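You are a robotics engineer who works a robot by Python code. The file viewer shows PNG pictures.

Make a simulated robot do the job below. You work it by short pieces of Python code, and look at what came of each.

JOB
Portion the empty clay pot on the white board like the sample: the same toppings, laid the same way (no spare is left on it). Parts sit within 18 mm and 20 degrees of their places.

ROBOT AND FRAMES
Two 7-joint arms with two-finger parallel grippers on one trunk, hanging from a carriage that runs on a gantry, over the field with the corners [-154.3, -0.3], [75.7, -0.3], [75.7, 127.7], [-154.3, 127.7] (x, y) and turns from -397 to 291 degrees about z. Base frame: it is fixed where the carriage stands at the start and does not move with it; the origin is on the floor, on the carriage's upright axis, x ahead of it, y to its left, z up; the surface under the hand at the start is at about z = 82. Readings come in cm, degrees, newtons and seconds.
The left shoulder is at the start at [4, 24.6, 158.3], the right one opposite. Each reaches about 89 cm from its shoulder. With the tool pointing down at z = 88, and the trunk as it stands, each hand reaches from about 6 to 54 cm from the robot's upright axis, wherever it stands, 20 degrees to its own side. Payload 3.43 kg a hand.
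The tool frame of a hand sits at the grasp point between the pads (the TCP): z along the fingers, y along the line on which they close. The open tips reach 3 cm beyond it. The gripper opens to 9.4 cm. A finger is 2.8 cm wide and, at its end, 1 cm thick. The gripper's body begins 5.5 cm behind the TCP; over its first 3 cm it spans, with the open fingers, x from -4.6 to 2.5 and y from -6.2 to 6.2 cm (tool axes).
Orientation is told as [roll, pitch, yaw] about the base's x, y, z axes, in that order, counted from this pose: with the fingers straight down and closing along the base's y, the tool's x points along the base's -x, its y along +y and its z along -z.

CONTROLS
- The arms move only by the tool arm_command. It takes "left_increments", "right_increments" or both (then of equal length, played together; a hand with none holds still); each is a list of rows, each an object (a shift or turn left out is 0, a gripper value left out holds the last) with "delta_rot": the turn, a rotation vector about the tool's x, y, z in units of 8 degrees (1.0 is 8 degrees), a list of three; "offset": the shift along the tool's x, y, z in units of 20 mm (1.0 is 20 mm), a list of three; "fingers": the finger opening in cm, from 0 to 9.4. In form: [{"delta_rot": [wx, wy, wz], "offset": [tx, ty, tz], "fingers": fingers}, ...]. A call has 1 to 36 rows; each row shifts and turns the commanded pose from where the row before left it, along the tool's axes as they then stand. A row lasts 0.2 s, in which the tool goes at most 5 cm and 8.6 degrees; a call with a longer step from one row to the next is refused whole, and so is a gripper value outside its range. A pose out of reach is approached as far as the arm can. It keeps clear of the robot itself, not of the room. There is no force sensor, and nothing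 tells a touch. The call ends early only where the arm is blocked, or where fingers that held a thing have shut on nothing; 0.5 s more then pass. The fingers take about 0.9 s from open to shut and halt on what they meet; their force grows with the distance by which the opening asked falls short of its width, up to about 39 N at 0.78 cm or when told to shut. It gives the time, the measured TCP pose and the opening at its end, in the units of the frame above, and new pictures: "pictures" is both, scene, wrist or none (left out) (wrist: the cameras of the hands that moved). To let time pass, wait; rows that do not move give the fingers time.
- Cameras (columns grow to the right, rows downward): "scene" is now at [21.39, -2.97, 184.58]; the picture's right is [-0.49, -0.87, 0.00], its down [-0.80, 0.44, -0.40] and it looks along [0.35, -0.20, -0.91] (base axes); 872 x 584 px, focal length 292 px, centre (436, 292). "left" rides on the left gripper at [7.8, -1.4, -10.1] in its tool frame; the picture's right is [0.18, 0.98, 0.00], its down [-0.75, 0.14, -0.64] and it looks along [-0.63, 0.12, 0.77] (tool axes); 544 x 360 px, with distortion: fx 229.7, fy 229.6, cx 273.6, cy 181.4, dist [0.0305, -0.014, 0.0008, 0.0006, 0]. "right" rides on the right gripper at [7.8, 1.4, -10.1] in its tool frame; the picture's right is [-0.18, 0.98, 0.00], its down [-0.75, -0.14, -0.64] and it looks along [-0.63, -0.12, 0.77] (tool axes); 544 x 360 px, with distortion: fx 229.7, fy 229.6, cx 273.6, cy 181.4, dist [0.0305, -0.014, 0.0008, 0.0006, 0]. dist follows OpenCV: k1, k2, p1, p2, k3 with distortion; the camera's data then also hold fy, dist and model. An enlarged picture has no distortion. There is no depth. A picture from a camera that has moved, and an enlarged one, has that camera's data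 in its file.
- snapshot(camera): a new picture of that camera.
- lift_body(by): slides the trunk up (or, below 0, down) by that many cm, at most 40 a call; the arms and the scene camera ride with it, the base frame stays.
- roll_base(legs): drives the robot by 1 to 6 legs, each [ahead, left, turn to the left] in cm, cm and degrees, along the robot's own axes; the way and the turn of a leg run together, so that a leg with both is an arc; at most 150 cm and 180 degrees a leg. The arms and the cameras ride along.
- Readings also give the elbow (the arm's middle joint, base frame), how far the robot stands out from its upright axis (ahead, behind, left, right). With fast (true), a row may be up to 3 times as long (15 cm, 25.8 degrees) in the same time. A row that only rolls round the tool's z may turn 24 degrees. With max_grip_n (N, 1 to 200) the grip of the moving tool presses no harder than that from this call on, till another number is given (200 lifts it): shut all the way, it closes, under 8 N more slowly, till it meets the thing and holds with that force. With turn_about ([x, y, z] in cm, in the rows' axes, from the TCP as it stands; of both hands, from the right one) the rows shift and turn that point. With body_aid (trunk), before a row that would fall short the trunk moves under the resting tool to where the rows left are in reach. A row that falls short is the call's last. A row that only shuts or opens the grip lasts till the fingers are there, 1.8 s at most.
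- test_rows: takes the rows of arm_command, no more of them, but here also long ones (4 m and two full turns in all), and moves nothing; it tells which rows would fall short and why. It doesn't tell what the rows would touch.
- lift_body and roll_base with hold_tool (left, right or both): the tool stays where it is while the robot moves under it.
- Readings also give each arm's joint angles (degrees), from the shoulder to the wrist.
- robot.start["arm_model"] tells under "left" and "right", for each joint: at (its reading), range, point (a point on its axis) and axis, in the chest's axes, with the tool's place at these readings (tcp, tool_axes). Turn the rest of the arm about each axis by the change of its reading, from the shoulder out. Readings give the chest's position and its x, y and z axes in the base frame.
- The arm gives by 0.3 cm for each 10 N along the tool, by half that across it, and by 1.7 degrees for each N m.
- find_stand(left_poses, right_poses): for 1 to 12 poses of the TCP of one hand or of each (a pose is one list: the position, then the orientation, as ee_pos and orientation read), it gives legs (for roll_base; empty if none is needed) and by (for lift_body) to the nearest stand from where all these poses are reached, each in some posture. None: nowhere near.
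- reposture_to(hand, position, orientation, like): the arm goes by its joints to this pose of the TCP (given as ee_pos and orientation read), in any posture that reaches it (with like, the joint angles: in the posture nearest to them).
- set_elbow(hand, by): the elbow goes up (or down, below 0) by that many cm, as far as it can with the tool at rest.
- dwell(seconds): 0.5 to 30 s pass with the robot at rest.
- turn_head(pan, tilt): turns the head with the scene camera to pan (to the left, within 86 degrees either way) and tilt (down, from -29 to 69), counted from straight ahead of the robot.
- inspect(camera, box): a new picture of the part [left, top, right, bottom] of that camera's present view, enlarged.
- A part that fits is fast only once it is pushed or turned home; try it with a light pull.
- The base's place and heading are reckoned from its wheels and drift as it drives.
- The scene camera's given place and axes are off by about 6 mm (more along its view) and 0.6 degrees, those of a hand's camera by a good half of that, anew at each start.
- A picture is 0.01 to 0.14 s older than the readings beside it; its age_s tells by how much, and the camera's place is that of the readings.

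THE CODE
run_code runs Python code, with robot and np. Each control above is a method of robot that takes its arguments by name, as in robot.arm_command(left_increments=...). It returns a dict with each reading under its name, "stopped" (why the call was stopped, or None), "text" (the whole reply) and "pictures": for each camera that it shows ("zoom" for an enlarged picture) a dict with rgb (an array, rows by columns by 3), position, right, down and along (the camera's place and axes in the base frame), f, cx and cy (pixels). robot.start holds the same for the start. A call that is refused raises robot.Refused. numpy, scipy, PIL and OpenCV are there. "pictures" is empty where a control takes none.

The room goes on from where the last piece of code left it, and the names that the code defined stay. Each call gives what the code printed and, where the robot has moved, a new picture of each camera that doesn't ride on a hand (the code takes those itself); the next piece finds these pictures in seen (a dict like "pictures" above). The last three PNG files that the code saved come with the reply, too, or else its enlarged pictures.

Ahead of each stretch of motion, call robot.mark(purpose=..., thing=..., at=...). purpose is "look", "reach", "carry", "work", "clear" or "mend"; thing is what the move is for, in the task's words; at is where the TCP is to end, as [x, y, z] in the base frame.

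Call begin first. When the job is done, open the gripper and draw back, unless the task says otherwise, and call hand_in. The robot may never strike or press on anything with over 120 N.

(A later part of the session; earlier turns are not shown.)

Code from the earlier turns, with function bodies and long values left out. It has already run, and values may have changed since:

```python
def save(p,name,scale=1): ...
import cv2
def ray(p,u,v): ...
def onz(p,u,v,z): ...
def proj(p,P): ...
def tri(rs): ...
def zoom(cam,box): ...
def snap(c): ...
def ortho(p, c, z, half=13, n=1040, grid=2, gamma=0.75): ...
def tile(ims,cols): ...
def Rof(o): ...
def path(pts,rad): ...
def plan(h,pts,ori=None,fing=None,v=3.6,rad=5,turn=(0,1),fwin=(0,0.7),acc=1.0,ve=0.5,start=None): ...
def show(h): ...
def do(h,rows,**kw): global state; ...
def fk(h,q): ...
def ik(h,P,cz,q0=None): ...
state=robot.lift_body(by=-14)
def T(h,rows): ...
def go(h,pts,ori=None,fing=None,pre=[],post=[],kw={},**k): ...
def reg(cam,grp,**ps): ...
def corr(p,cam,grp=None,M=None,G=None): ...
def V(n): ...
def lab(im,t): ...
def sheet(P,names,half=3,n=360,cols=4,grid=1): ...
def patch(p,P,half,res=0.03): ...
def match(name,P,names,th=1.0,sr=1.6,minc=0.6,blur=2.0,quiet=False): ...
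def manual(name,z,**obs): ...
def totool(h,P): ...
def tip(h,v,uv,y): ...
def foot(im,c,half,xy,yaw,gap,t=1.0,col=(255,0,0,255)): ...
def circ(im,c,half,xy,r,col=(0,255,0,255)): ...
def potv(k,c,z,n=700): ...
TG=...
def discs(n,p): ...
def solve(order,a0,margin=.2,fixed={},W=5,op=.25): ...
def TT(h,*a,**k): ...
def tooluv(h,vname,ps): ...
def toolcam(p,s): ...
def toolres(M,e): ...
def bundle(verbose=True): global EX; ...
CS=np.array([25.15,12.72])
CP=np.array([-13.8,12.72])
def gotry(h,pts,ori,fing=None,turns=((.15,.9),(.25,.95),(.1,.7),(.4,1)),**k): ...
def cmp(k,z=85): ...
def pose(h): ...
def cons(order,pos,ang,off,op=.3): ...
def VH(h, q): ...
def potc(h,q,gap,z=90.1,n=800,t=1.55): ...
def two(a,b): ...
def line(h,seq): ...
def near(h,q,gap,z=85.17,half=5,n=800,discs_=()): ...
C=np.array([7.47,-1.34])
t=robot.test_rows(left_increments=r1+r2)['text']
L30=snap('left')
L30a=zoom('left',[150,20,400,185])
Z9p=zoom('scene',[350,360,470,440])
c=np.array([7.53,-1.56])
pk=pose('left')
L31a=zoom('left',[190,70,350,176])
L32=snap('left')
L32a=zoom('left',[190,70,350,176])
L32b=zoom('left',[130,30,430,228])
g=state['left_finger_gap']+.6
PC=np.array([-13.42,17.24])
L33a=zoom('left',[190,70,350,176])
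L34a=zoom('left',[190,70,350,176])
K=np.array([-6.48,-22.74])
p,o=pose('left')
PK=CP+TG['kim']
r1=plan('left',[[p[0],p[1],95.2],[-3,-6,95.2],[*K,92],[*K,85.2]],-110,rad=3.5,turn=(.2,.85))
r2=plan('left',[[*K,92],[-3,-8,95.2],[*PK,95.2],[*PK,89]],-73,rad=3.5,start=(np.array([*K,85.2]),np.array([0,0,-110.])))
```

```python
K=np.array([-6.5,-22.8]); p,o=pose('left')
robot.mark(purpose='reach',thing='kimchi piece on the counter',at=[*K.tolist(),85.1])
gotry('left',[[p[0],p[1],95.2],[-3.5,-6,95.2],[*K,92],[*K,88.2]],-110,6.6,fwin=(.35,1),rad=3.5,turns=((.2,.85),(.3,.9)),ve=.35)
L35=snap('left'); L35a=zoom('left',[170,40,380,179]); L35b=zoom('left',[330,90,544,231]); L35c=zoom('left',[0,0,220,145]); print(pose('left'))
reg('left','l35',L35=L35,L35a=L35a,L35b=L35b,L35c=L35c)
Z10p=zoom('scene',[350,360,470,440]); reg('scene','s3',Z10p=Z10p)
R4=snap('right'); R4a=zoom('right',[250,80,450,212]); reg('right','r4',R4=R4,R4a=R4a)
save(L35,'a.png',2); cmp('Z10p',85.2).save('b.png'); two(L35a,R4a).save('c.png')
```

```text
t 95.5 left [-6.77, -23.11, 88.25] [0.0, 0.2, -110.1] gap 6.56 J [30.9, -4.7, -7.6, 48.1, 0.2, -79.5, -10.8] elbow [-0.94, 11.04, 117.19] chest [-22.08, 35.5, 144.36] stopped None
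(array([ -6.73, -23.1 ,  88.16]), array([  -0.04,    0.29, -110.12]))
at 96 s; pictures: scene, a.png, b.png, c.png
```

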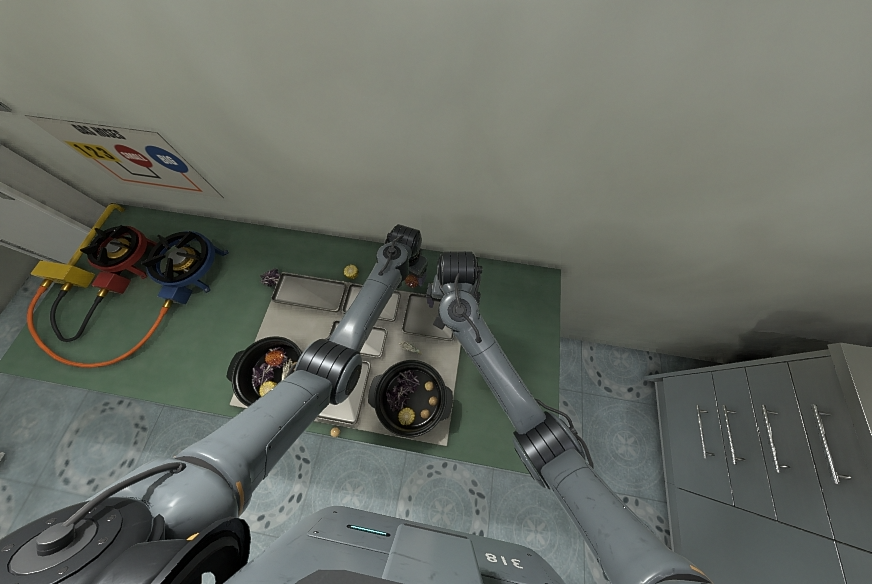

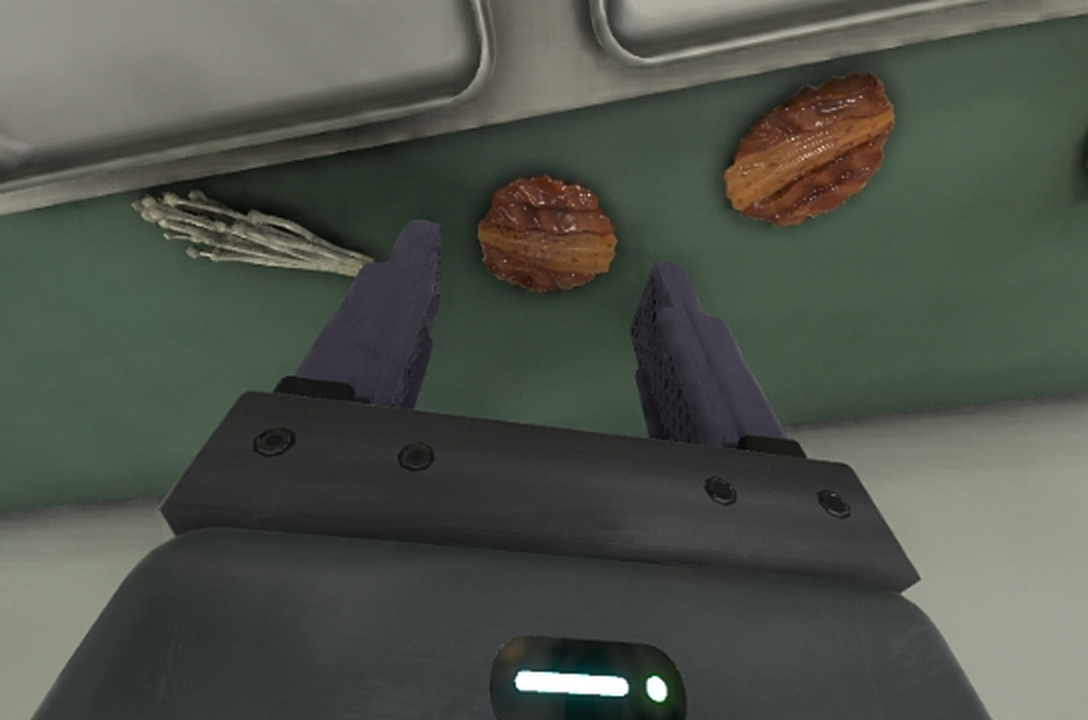

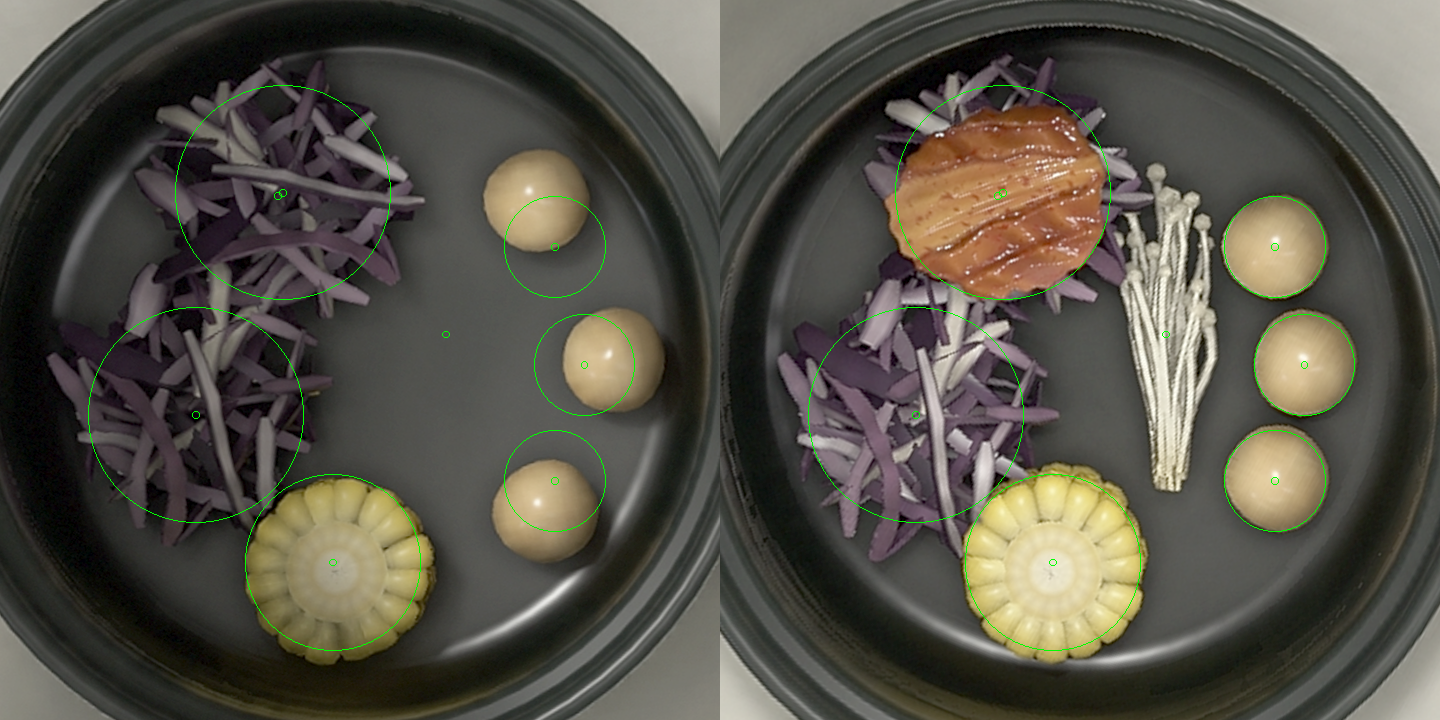

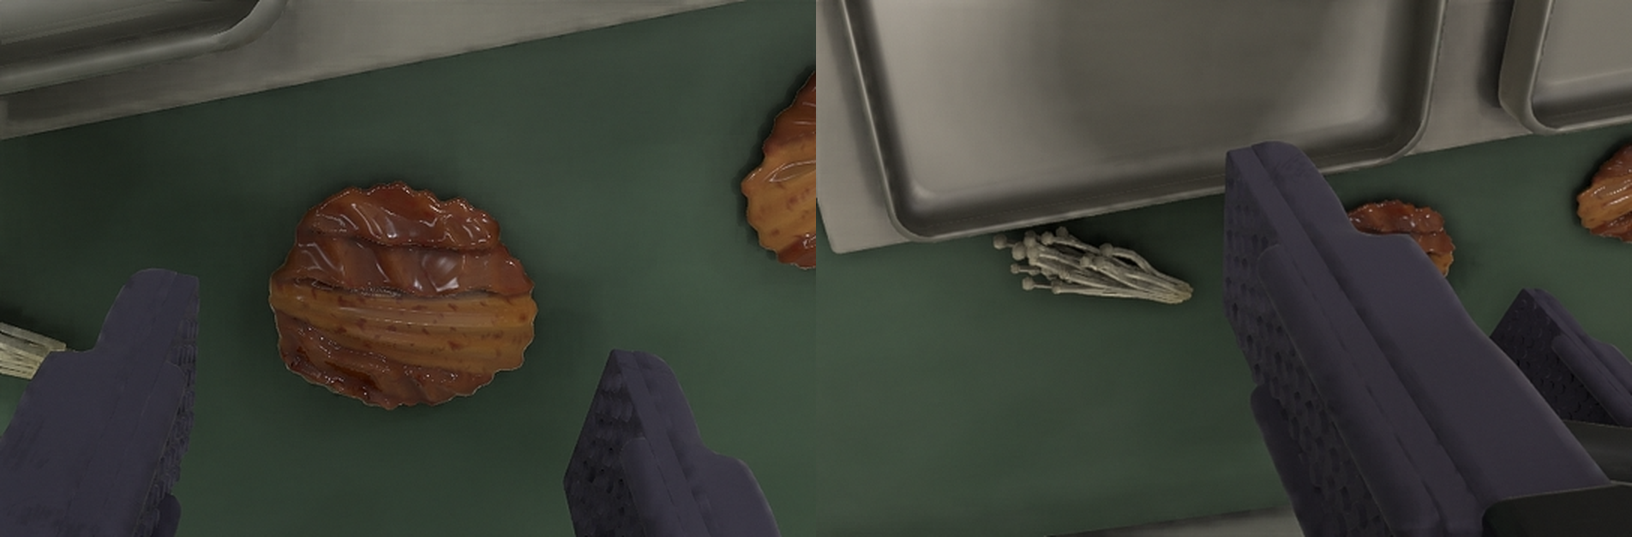

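```python
L35b=zoom('left',[330,20,480,119]); reg('left','l35',L35b=L35b)
sheet((-6.5,-22.8,82.5),['L35a','L1a','L2a','R1a','Z0u','Z3'],half=3,cols=3,n=480).save('a.png')
sheet((2.45,-21.4,82.5),['L35b','L1a','L2a','R2a','Z0u','Z3'],half=3,cols=3,n=480).save('b.png')
sheet((-19.3,-20.3,82.3),['L35c','R4a','R1a'],half=2,cols=3,n=480).save('c.png')
```

```text
at 96 s; pictures: a.png, b.png, c.png
```

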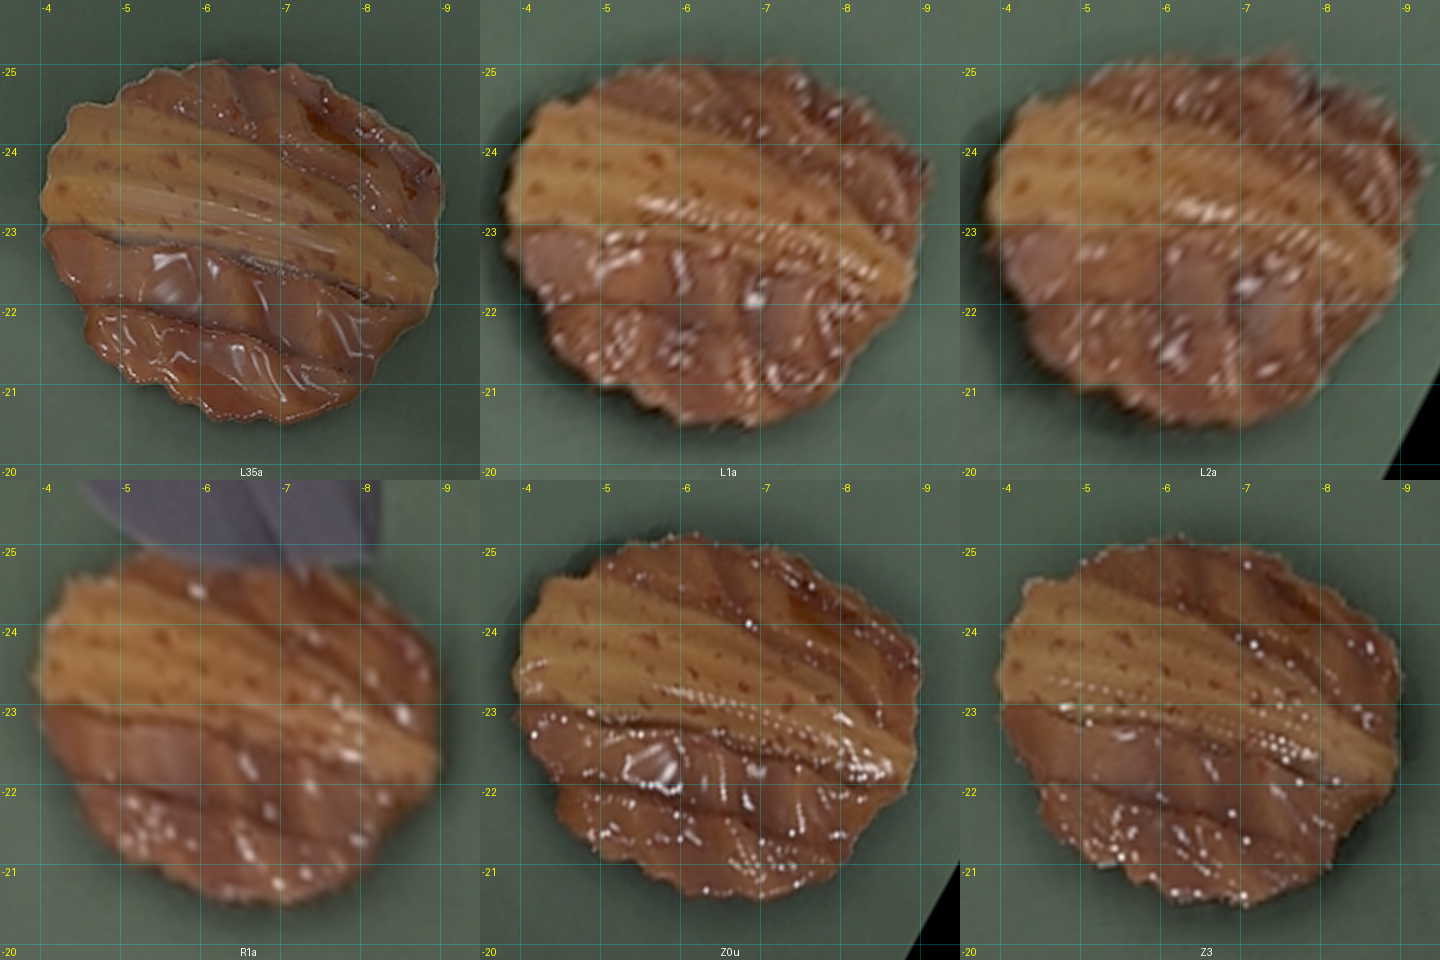

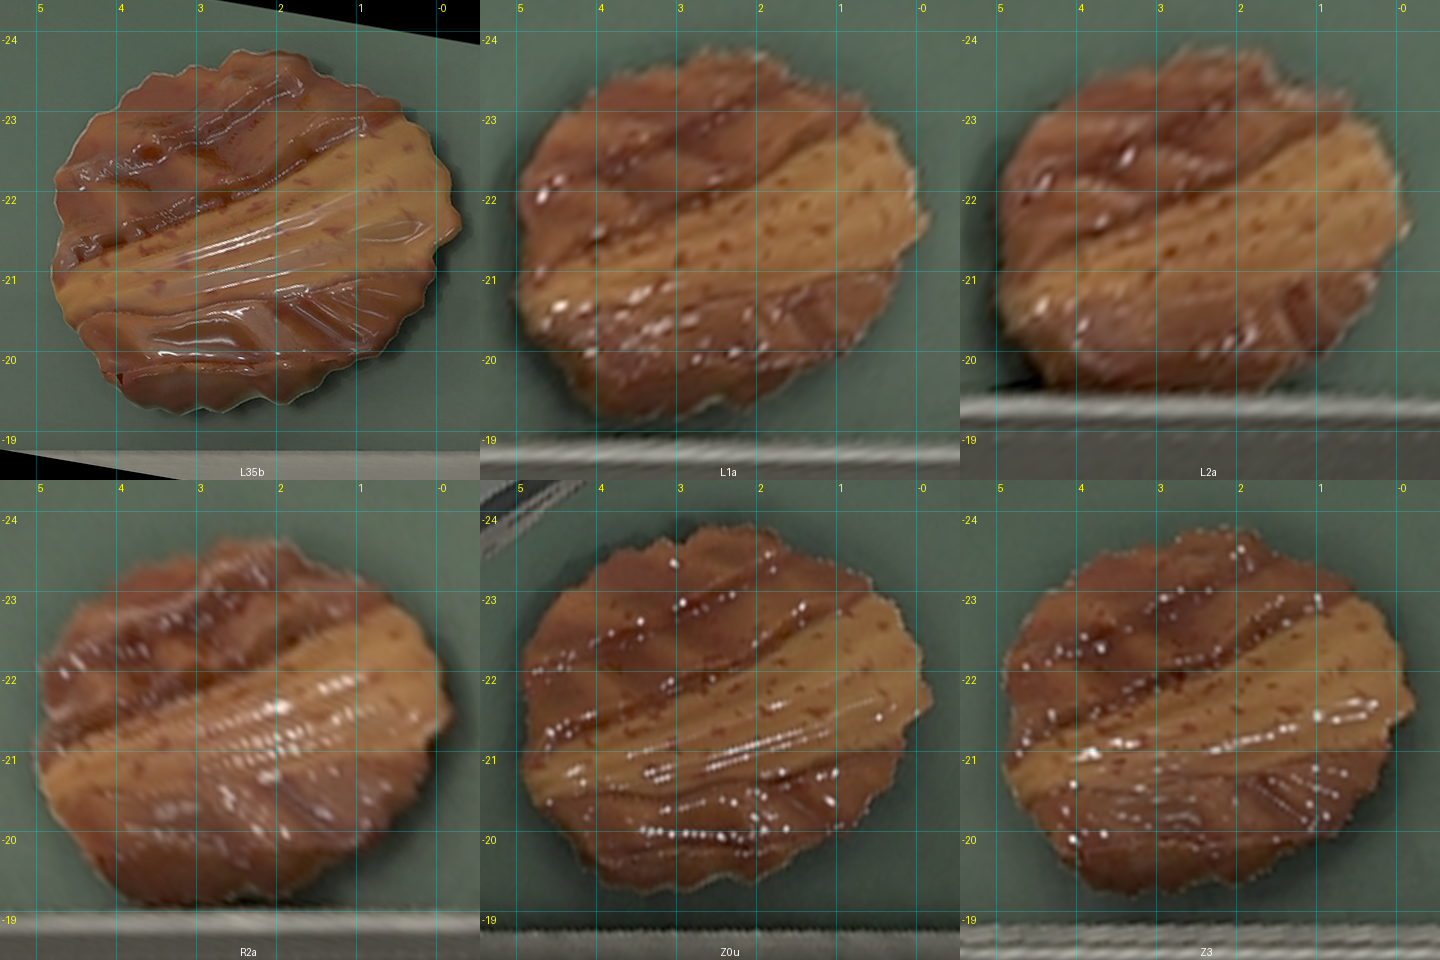

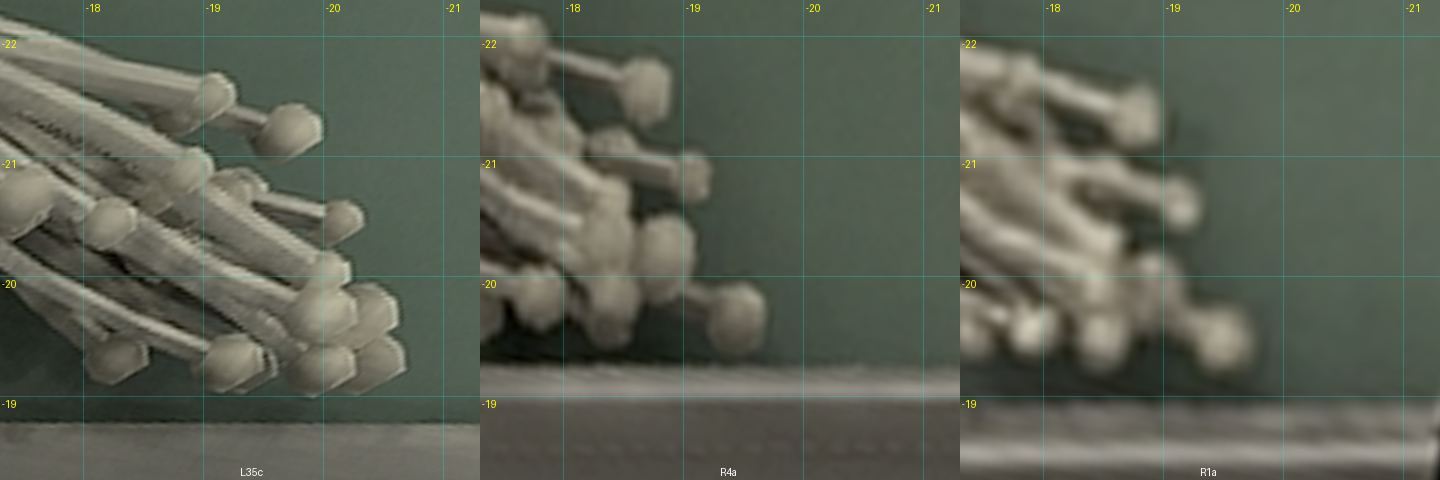

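```python
K=np.array([-6.55,-22.8])
go('left',[[*K,86.8],[*K,85.08]],-110,v=1.0,ve=.35); print(pose('left'))
L36a=zoom('left',[170,60,380,199])
assert pose('left')[0][2]<85.27
do('left',[dict(fingers=0)],max_grip_n=6); pk=pose('left'); print(pk)
L37a=zoom('left',[170,60,380,199]); two(L36a,L37a).save('a.png')
p,o=pk; foot(ortho(VH('left',L37a),p[:2],82.5,4,640,grid=1),p[:2],4,p[:2],o[2],state['left_finger_gap']).save('b.png')
```

```text
t 96.7 left [-6.42, -22.71, 85.11] [0.1, -0.2, -110.0] gap 6.56 J [32.0, -4.7, -7.6, 41.0, 0.2, -73.1, -10.8] elbow [-0.71, 10.8, 117.38] chest [-22.08, 35.51, 144.36] stopped None
(array([ -6.37, -22.68,  85.03]), array([   0.1 ,   -0.13, -110.03]))
t 99.2 left [-6.43, -22.73, 85.11] [0.1, -0.2, -110.0] gap 4.63 J [32.0, -4.7, -7.6, 41.0, 0.2, -73.0, -10.8] elbow [-0.71, 10.8, 117.38] chest [-22.08, 35.51, 144.35] stopped None
(array([ -6.38, -22.7 ,  85.03]), array([   0.1 ,   -0.15, -110.03]))
at 99 s; pictures: scene, a.png, b.png
```

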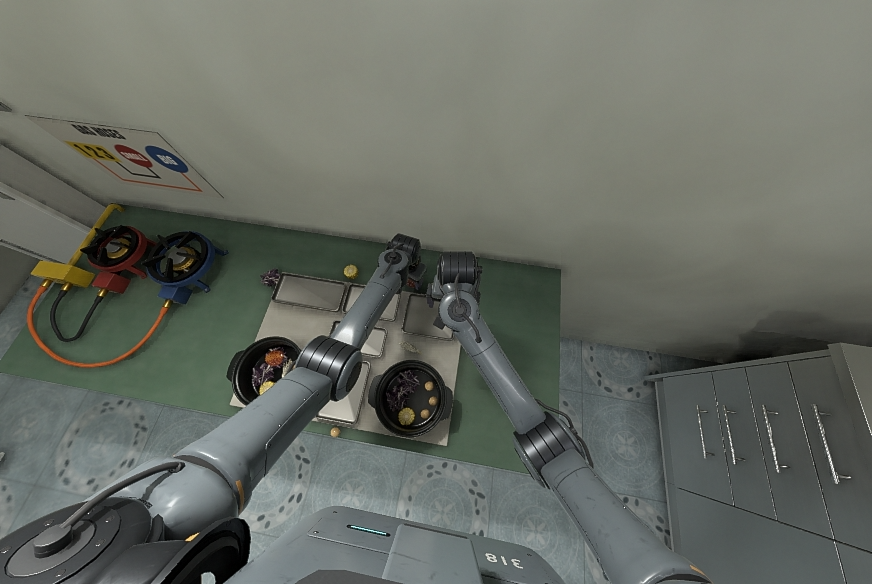

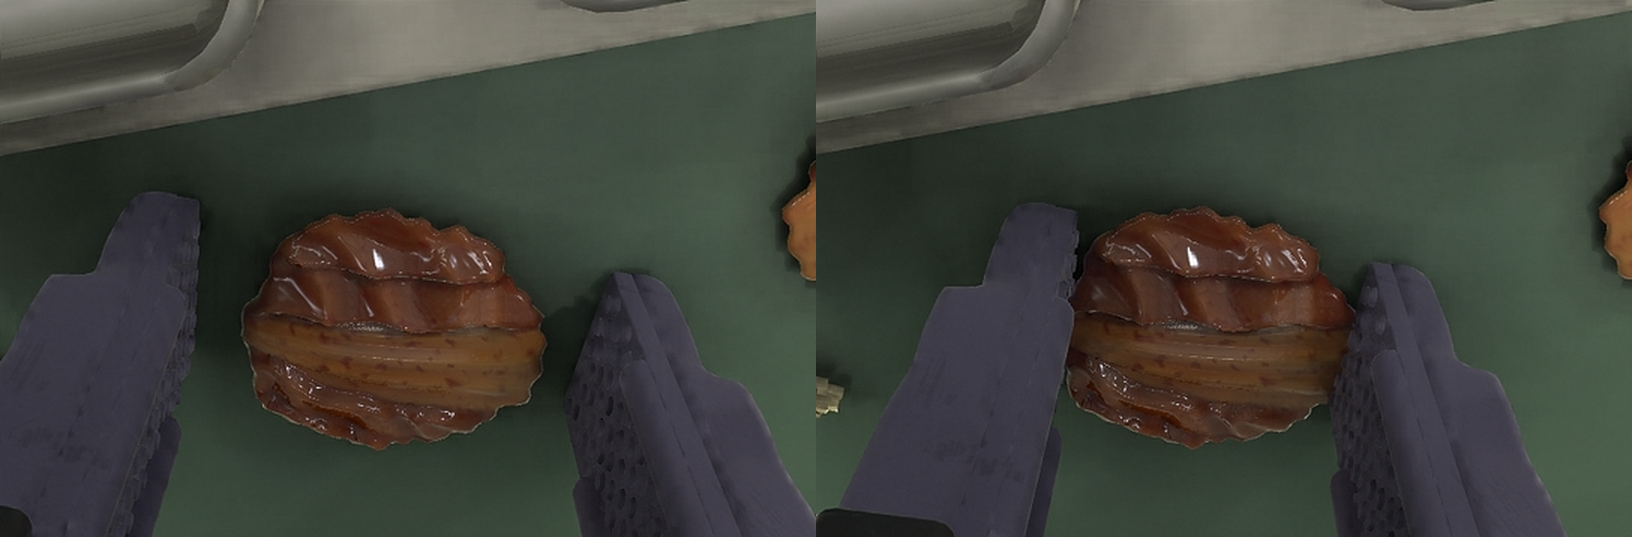

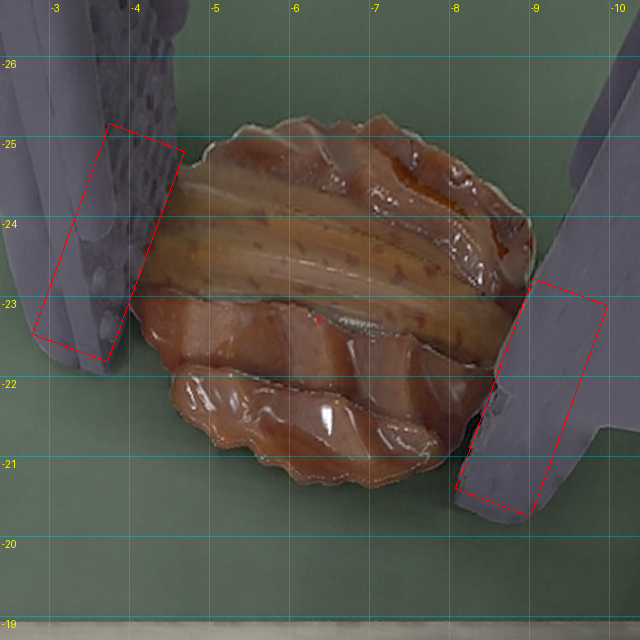

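```python
def rotmatch(pa,Pa,pb,Pb,r=2.2,angs=range(-180,180,2),feat=None):
    # angle (about +z) and shift that take the part in picture a onto the part in picture b
    feat=feat or (lambda a:a)
    A=cv2.GaussianBlur(feat(patch(pa,np.array(Pa),r*1.5,.05)),(0,0),1.5);B=cv2.GaussianBlur(feat(patch(pb,np.array(Pb),r+1.2,.05)),(0,0),1.5);n=A.shape[0];m=int(round(2*r/.05));best=(-2,)
    for a in angs:
        W=cv2.warpAffine(A,cv2.getRotationMatrix2D(((n-1)/2,(n-1)/2),float(a),1),(n,n));o=(n-m)//2
        s=cv2.matchTemplate(B,W[o:o+m,o:o+m],cv2.TM_CCOEFF_NORMED);_,c,_,(u,v)=cv2.minMaxLoc(s)
        if c>best[0]: best=(round(c,2),a,np.array([-(u-(s.shape[1]-1)/2)*.05,(v-(s.shape[0]-1)/2)*.05]))
    return best
def kf(a):
    s=a.sum(2)+1;m=((a[...,0]-a[...,2])/s>.12);return np.dstack([m*.15,m*(a[...,1]-a[...,2])/s]).astype(np.float32)
b=rotmatch(V('Z3'),(-6.5,-22.8,82.5),V('Z0s'),(27.06,8.79,86.5),r=2.7,feat=kf); print(b); assert 28<b[1]<46
PK=CP+[1.92,-3.67]; YK=-110+b[1]; p,o=pose('left')
robot.mark(purpose='carry',thing='kimchi onto the back cabbage heap',at=[*PK.tolist(),89.1])
gotry('left',[[p[0],p[1],92.5],[-3.5,-7,95.2],[*PK,95.2],[*PK,91.3]],YK,rad=3.5,turns=((.2,.9),(.3,.9)),ve=.35,v=3.2)
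L38=snap('left'); L38a=zoom('left',[170,60,380,199]); L38b=zoom('left',[130,30,430,228]); print(pose('left'))
tile([potc('left',L38,5.3),near('left',L38b,5.3,z=85.8,half=6.5,discs_=[((2.05,-3.9),2.53)])],2).save('a.png'); two(L37a,L38a).save('b.png')
```

```text
(0.94, 36, array([-0.1,  0.1]))
t 103.1 left [-11.95, 8.89, 91.27] [0.1, -0.1, -74.2] gap 4.63 J [-16.4, 14.2, -36.9, 114.2, 17.7, -92.8, 37.9] elbow [9.04, 38.06, 111.47] chest [-22.07, 35.51, 144.35] stopped None
(array([-11.97,   8.94,  91.21]), array([  0.15,  -0.06, -74.19]))
at 103 s; pictures: scene, a.png, b.png
```

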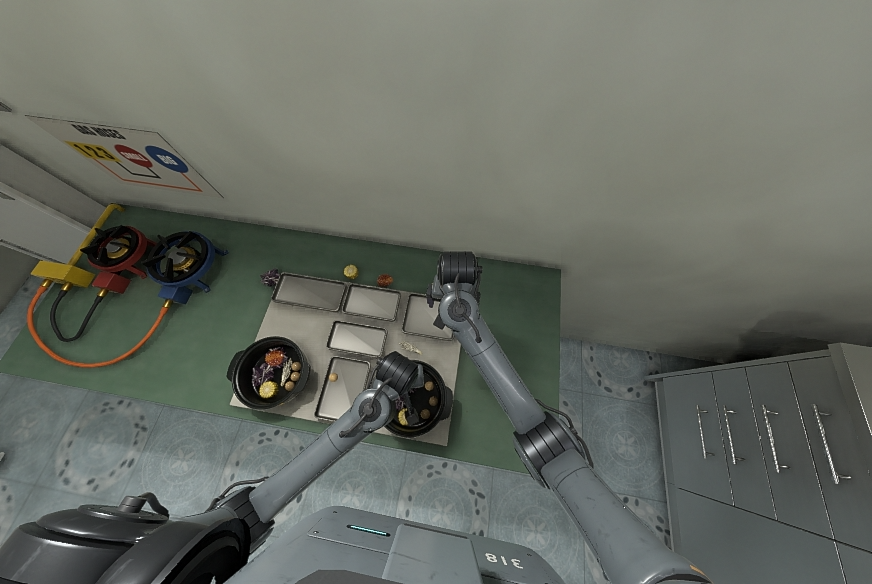

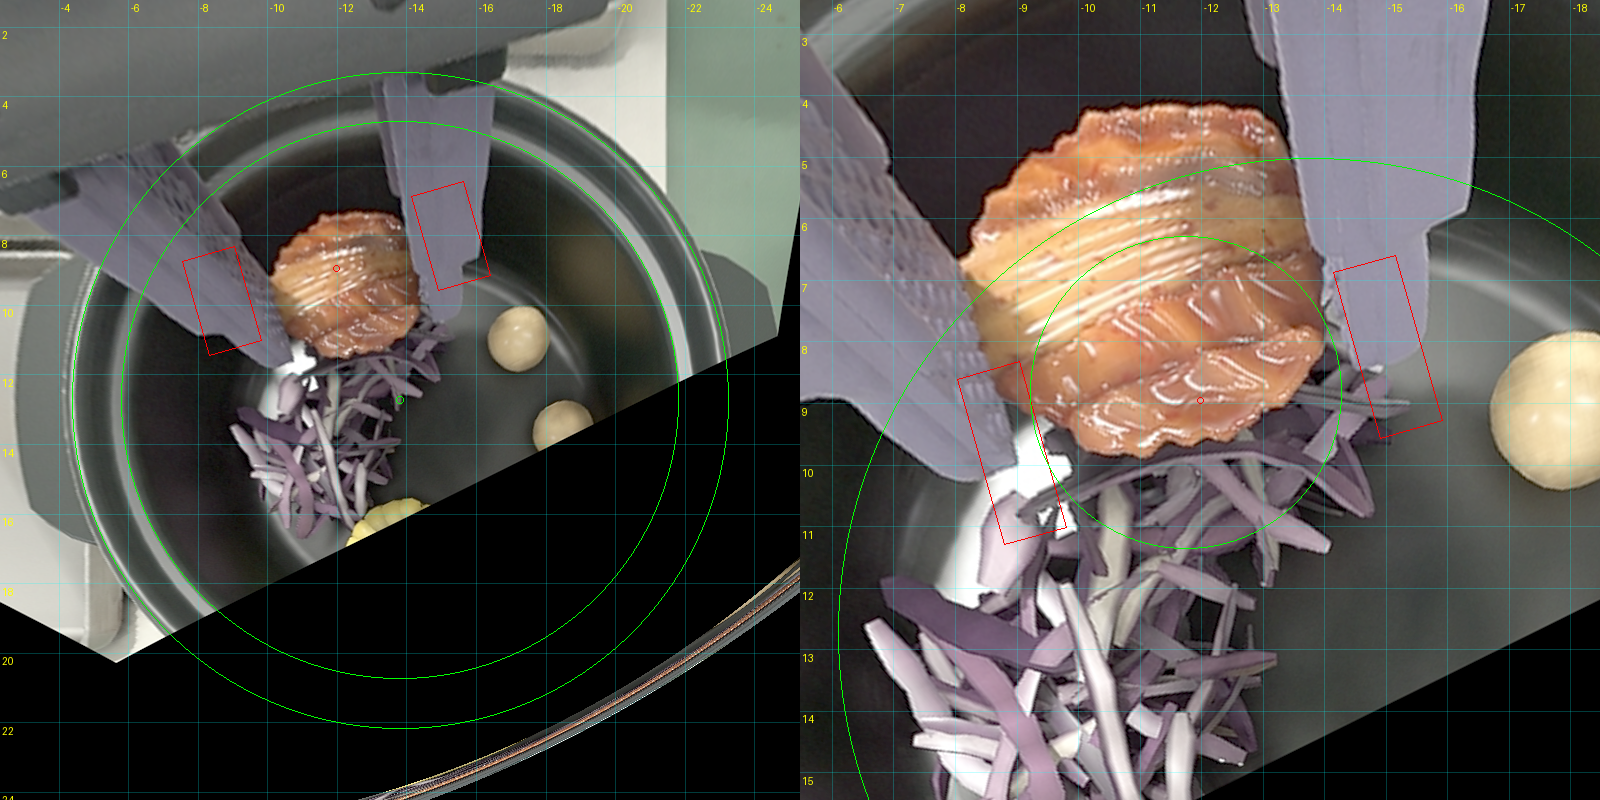

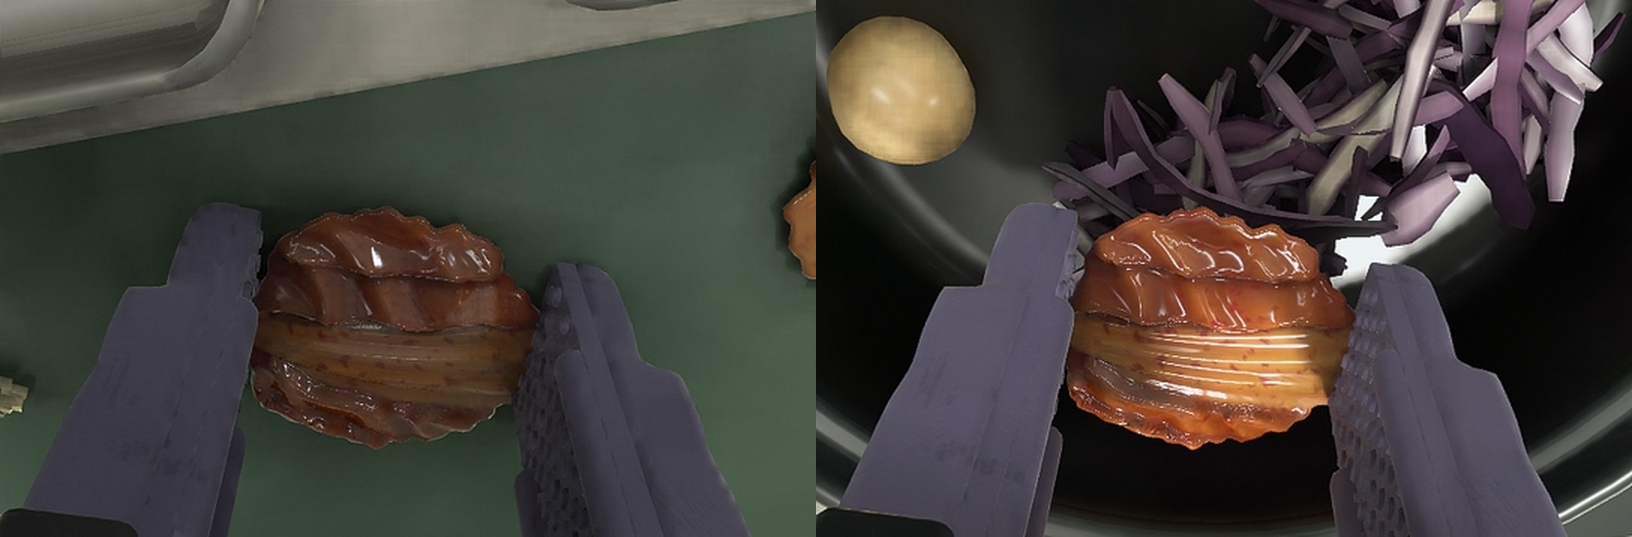

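```python
PK=np.array([-11.88,9.05])
go('left',[[*PK,89.08]],YK,v=.8,ve=.35); print(pose('left'))
L39a=zoom('left',[170,60,380,199])
assert pose('left')[0][2]<89.35
robot.mark(purpose='clear',thing='kimchi',at=[*PK.tolist(),95])
do('left',[dict(fingers=5.4)])
L40a=zoom('left',[170,60,380,199]); two(L39a,L40a).save('a.png')
EN=np.array([-10.6,-0.75])
def ef(a): return a.mean(2,keepdims=False).astype(np.float32)
tile([foot(ortho(V(k),EN,83.8,6,640,grid=1),EN,6,EN+[-.3,.07],-14,3.6,1.05) for k in ('Z1e','Z3')],2).save('b.png')
print(rotmatch(V('Z1e'),(*EN,83.8),V('Z0s'),(*(CS+TG['en']),84.8),r=3.8,angs=range(-100,-50,1),feat=lambda a:(a.min(2)>np.percentile(a.min(2),92)).astype(np.float32)))
```

```text
t 104.3 left [-11.95, 9.1, 89.16] [-0.3, -0.1, -73.7] gap 4.63 J [-18.0, 12.5, -34.9, 111.1, 17.5, -89.0, 36.2] elbow [7.99, 38.93, 111.43] chest [-22.08, 35.51, 144.35] stopped None
(array([-11.93,   9.13,  89.14]), array([ -0.3 ,  -0.01, -73.68]))
t 105.0 left [-11.95, 9.11, 89.15] [-0.3, -0.1, -73.7] gap 5.4 J [-18.0, 12.5, -34.9, 111.1, 17.5, -89.0, 36.1] elbow [7.99, 38.93, 111.43] chest [-22.08, 35.51, 144.36] stopped None
(0.36, -100, array([-0.95,  1.  ]))
at 105 s; pictures: scene, a.png, b.png
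```

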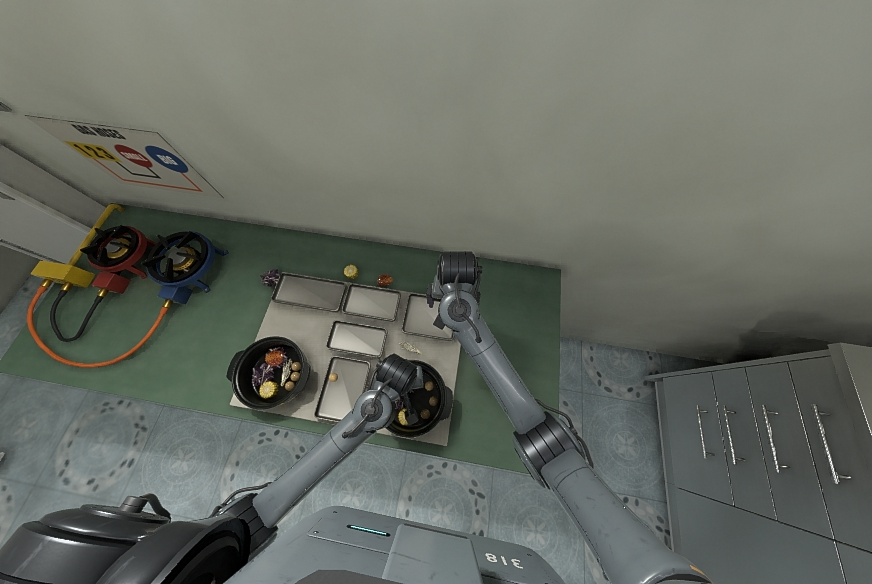

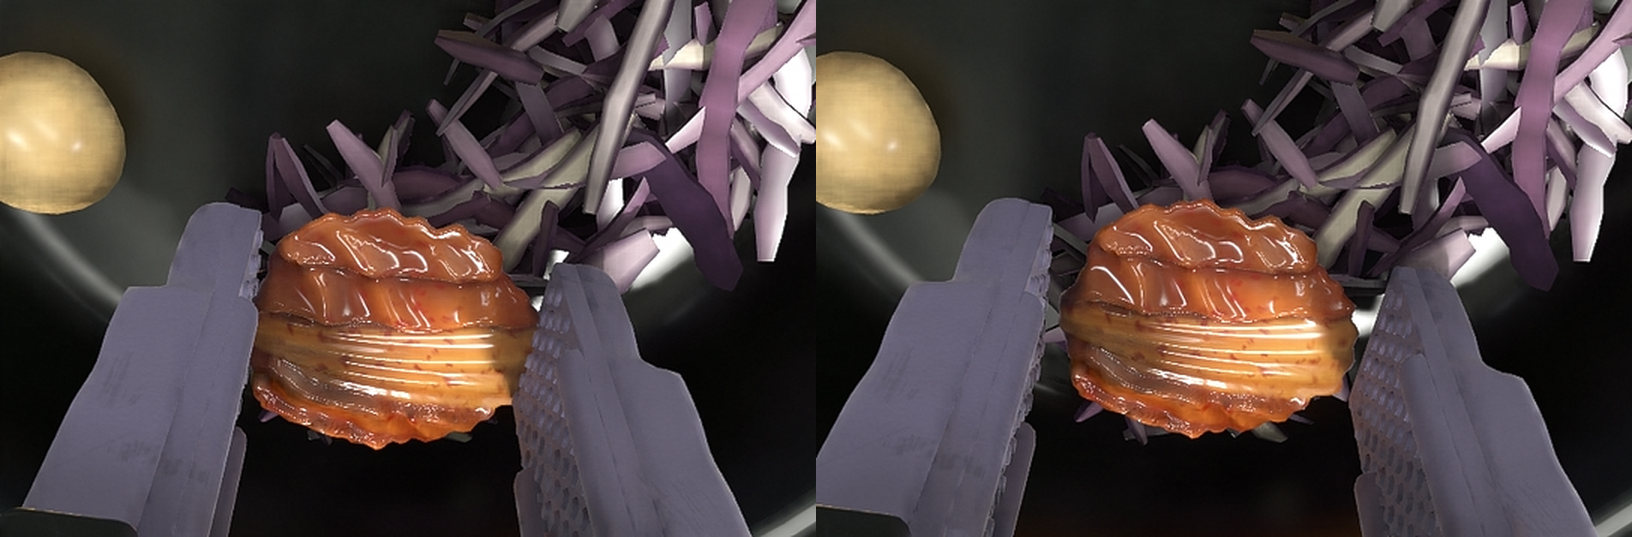

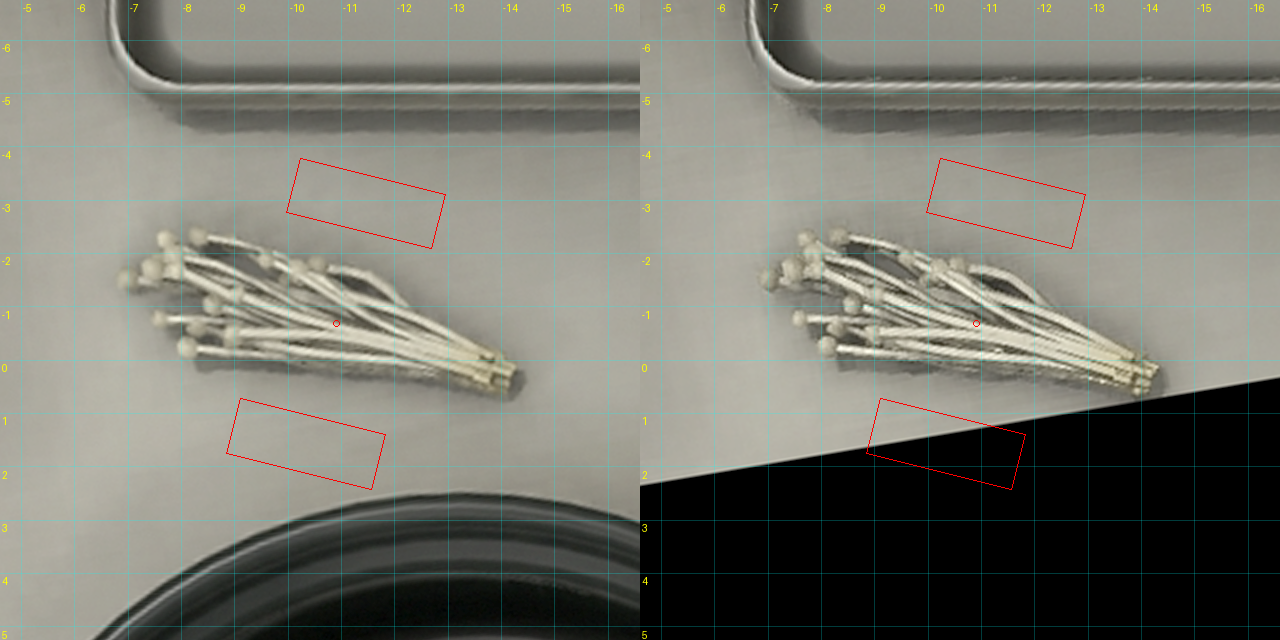

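```python
c=np.array([-10.92,-0.75]); PE=CP+[-1.82,-0.2]; p,o=pose('left')
lr=plan('left',[[p[0],p[1],95.2],[16,-8,98.5]],-95,9.4,fwin=(.4,1),rad=4,turn=(.15,.9),ve=.35)
print(len(lr),robot.test_rows(left_increments=lr)['text'])
def both(lr,rr,delay):
    rr=[{}]*delay+rr;n=max(len(lr),len(rr));z=dict(offset=[0,0,0]);return [r or z for r in lr+[{}]*(n-len(lr))],[r or z for r in rr+[{}]*(n-len(rr))]
for turn in ((0,.75),(.15,.8),(.3,.8)):
    rr=plan('right',[[*c,94.8],[*c,86.35]],-14,3.4,rad=3,turn=turn)
    r2=plan('right',[[*c,95.2],[*PE,95.2],[*PE,87.3]],-88,rad=3,turn=(.2,.8),start=(np.array([*c,86.35]),np.array([0,0,-14.])))
    a,b=both(lr,rr+r2,4); print(turn,len(rr),len(r2),len(a),robot.test_rows(left_increments=a[:36],right_increments=b[:36])['text'])
```

```text
15 left hand would fall short: row 9, 10, 11, 12, 13, 14, 15 (row 9: the arm would meet the robot's body; short by 2.3 cm and 2.0 degrees; another posture of the arm reaches the last pose; with body_aid the robot looks for a place from which the rows are in reach)
(0, 0.75) 15 16 35 left hand would fall short: row 9, 10, 11, 12, 13, 14, 15 (row 9: the arm would meet the robot's body; short by 2.1 cm and 2.0 degrees; another posture of the arm reaches the last pose; with body_aid the robot looks for a place from which the rows are in reach)
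right hand would fall short: row 8, 9, 10, 11, 12, 13, 14, 15, 16, 17, 18, 19, 21, 22, 31, 32, 33, 34, 35 (row 8: the arm would meet the robot's body; short by 1.2 cm and 6.0 degrees; the last pose is in reach with the trunk moved by -30.0 cm; with body_aid the robot looks for a place from which the rows are in reach)
(0.15, 0.8) 16 16 36 left hand would fall short: row 9, 10, 11, 12, 13, 14, 15 (row 9: the arm would meet the robot's body; short by 2.1 cm and 2.0 degrees; another posture of the arm reaches the last pose; with body_aid the robot looks for a place from which the rows are in reach)
right hand would fall short: row 9, 10, 11, 12, 13, 14, 15, 16, 17, 18, 19, 20, 22, 23, 31, 32, 33, 34, 35, 36 (row 9: the arm would meet the robot's body; short by 1.4 cm and 7.0 degrees; the last pose is in reach with the trunk moved by -30.0 cm; with body_aid the robot looks for a place from which the rows are in reach)
(0.3, 0.8) 17 16 37 left hand would fall short: row 9, 10, 11, 12, 13, 14, 15 (row 9: the arm would meet the robot's body; short by 2.1 cm and 2.0 degrees; another posture of the arm reaches the last pose; with body_aid the robot looks for a place from which the rows are in reach)
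right hand would fall short: row 8, 9, 10, 11, 12, 13, 14, 15, 16, 17, 18, 19, 20, 21, 26, 27, 28, 29, 30, 31, 32 (row 8: the arm would meet the robot's body; short by 1.1 cm and 2.0 degrees; the last pose is in reach with the trunk moved by -30.0 cm; with body_aid the robot looks for a place from which the rows are in reach)
at 105 s; pictures: scene
```

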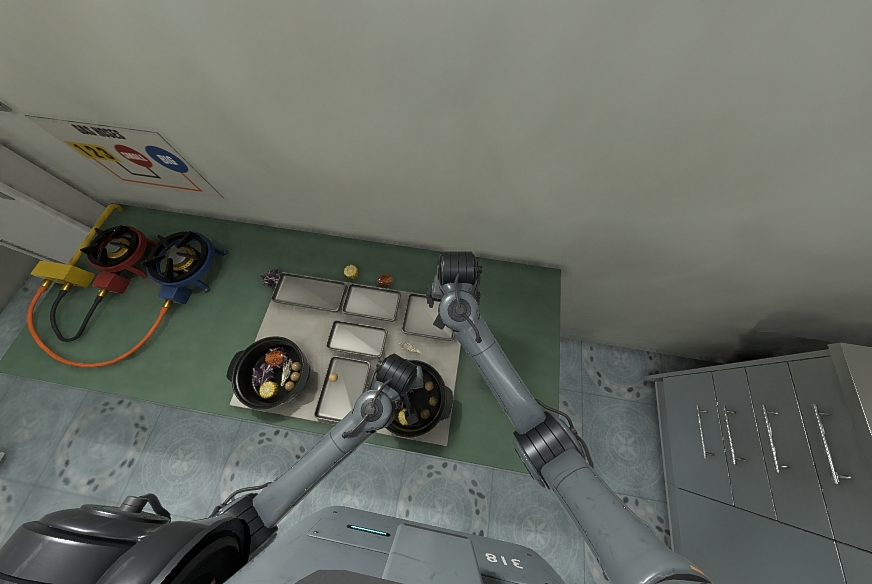

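```python
p,o=pose('left'); ok=None
for end,yaw in (([17,-6,96],-110),([17,-6,95.5],-95),([17,-6,95.2],-80),([17,-4,95.2],-125)):
    t=TT('left',[[p[0],p[1],95.2],end],yaw,9.4,fwin=(.4,1),rad=4,turn=(.15,.9),ve=.35); print(end,yaw,t)
    if 'every' in t[1] and ok is None: ok=(end,yaw)
robot.mark(purpose='clear',thing='kimchi and clay pot',at=ok[0])
go('left',[[p[0],p[1],95.2],ok[0]],ok[1],9.4,fwin=(.4,1),rad=4,turn=(.15,.9),ve=.35)
Z11p=zoom('scene',[350,360,470,440]); reg('scene','s3',Z11p=Z11p); cmp('Z11p',85.5).save('b.png')
for turn in ((0,.75),(.15,.8),(.3,.8),(.5,.85)):
    rr=plan('right',[[*c,94.8],[*c,86.35]],-14,3.4,rad=3,turn=turn)
    r2=plan('right',[[*c,95.2],[*PE,95.2],[*PE,87.3]],-88,rad=3,turn=(.2,.8),start=(np.array([*c,86.35]),np.array([0,0,-14.])))
    print(turn,len(rr),len(r2),robot.test_rows(right_increments=(rr+r2)[:36])['text'])
```

```text
[17, -6, 96] -110 (15, 'every row is in reach')
[17, -6, 95.5] -95 (15, 'every row is in reach')
[17, -6, 95.2] -80 (15, 'every row is in reach')
[17, -4, 95.2] -125 (14, 'every row is in reach')
t 108.3 left [17.12, -6.06, 96.19] [0.0, -0.1, -110.1] gap 9.39 J [1.0, 1.2, 20.7, 100.8, 4.0, -102.1, -44.2] elbow [4.36, 27.61, 110.89] chest [-22.08, 35.5, 144.34] stopped None
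(0, 0.75) 15 16 right hand would fall short: row 4, 5, 6, 7, 8, 9, 10, 11, 12, 13, 14, 15, 16, 17, 18, 27, 28, 29, 30, 31 (row 4: the arm would meet the robot's body; short by 1.4 cm and 7.0 degrees; another posture of the arm reaches the last pose; with body_aid the robot looks for a place from which the rows are in reach)
(0.15, 0.8) 16 16 right hand would fall short: row 5, 6, 7, 8, 9, 10, 11, 12, 13, 14, 15, 16, 18, 19, 27, 28, 29, 30, 31, 32 (row 5: the arm would meet the robot's body; short by 1.4 cm and 8.0 degrees; another posture of the arm reaches the last pose; with body_aid the robot looks for a place from which the rows are in reach)
(0.3, 0.8) 17 16 right hand would fall short: row 4, 5, 6, 7, 8, 9, 10, 11, 12, 13, 14, 15, 16, 17, 22, 23, 24, 25, 26, 27, 28 (row 4: the arm would meet the robot's body; short by 1.0 cm and 2.0 degrees; another posture of the arm reaches the last pose; with body_aid the robot looks for a place from which the rows are in reach)
(0.5, 0.85) 17 16 right hand would fall short: row 4, 5, 6, 7, 8, 9, 10, 11, 12, 13, 14, 15, 16, 17, 22, 23, 24, 25, 26, 27, 28 (row 4: the arm would meet the robot's body; short by 2.3 cm and 0.0 degrees; another posture of the arm reaches the last pose; with body_aid the robot looks for a place from which the rows are in reach)
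at 108 s; pictures: scene, b.png
```

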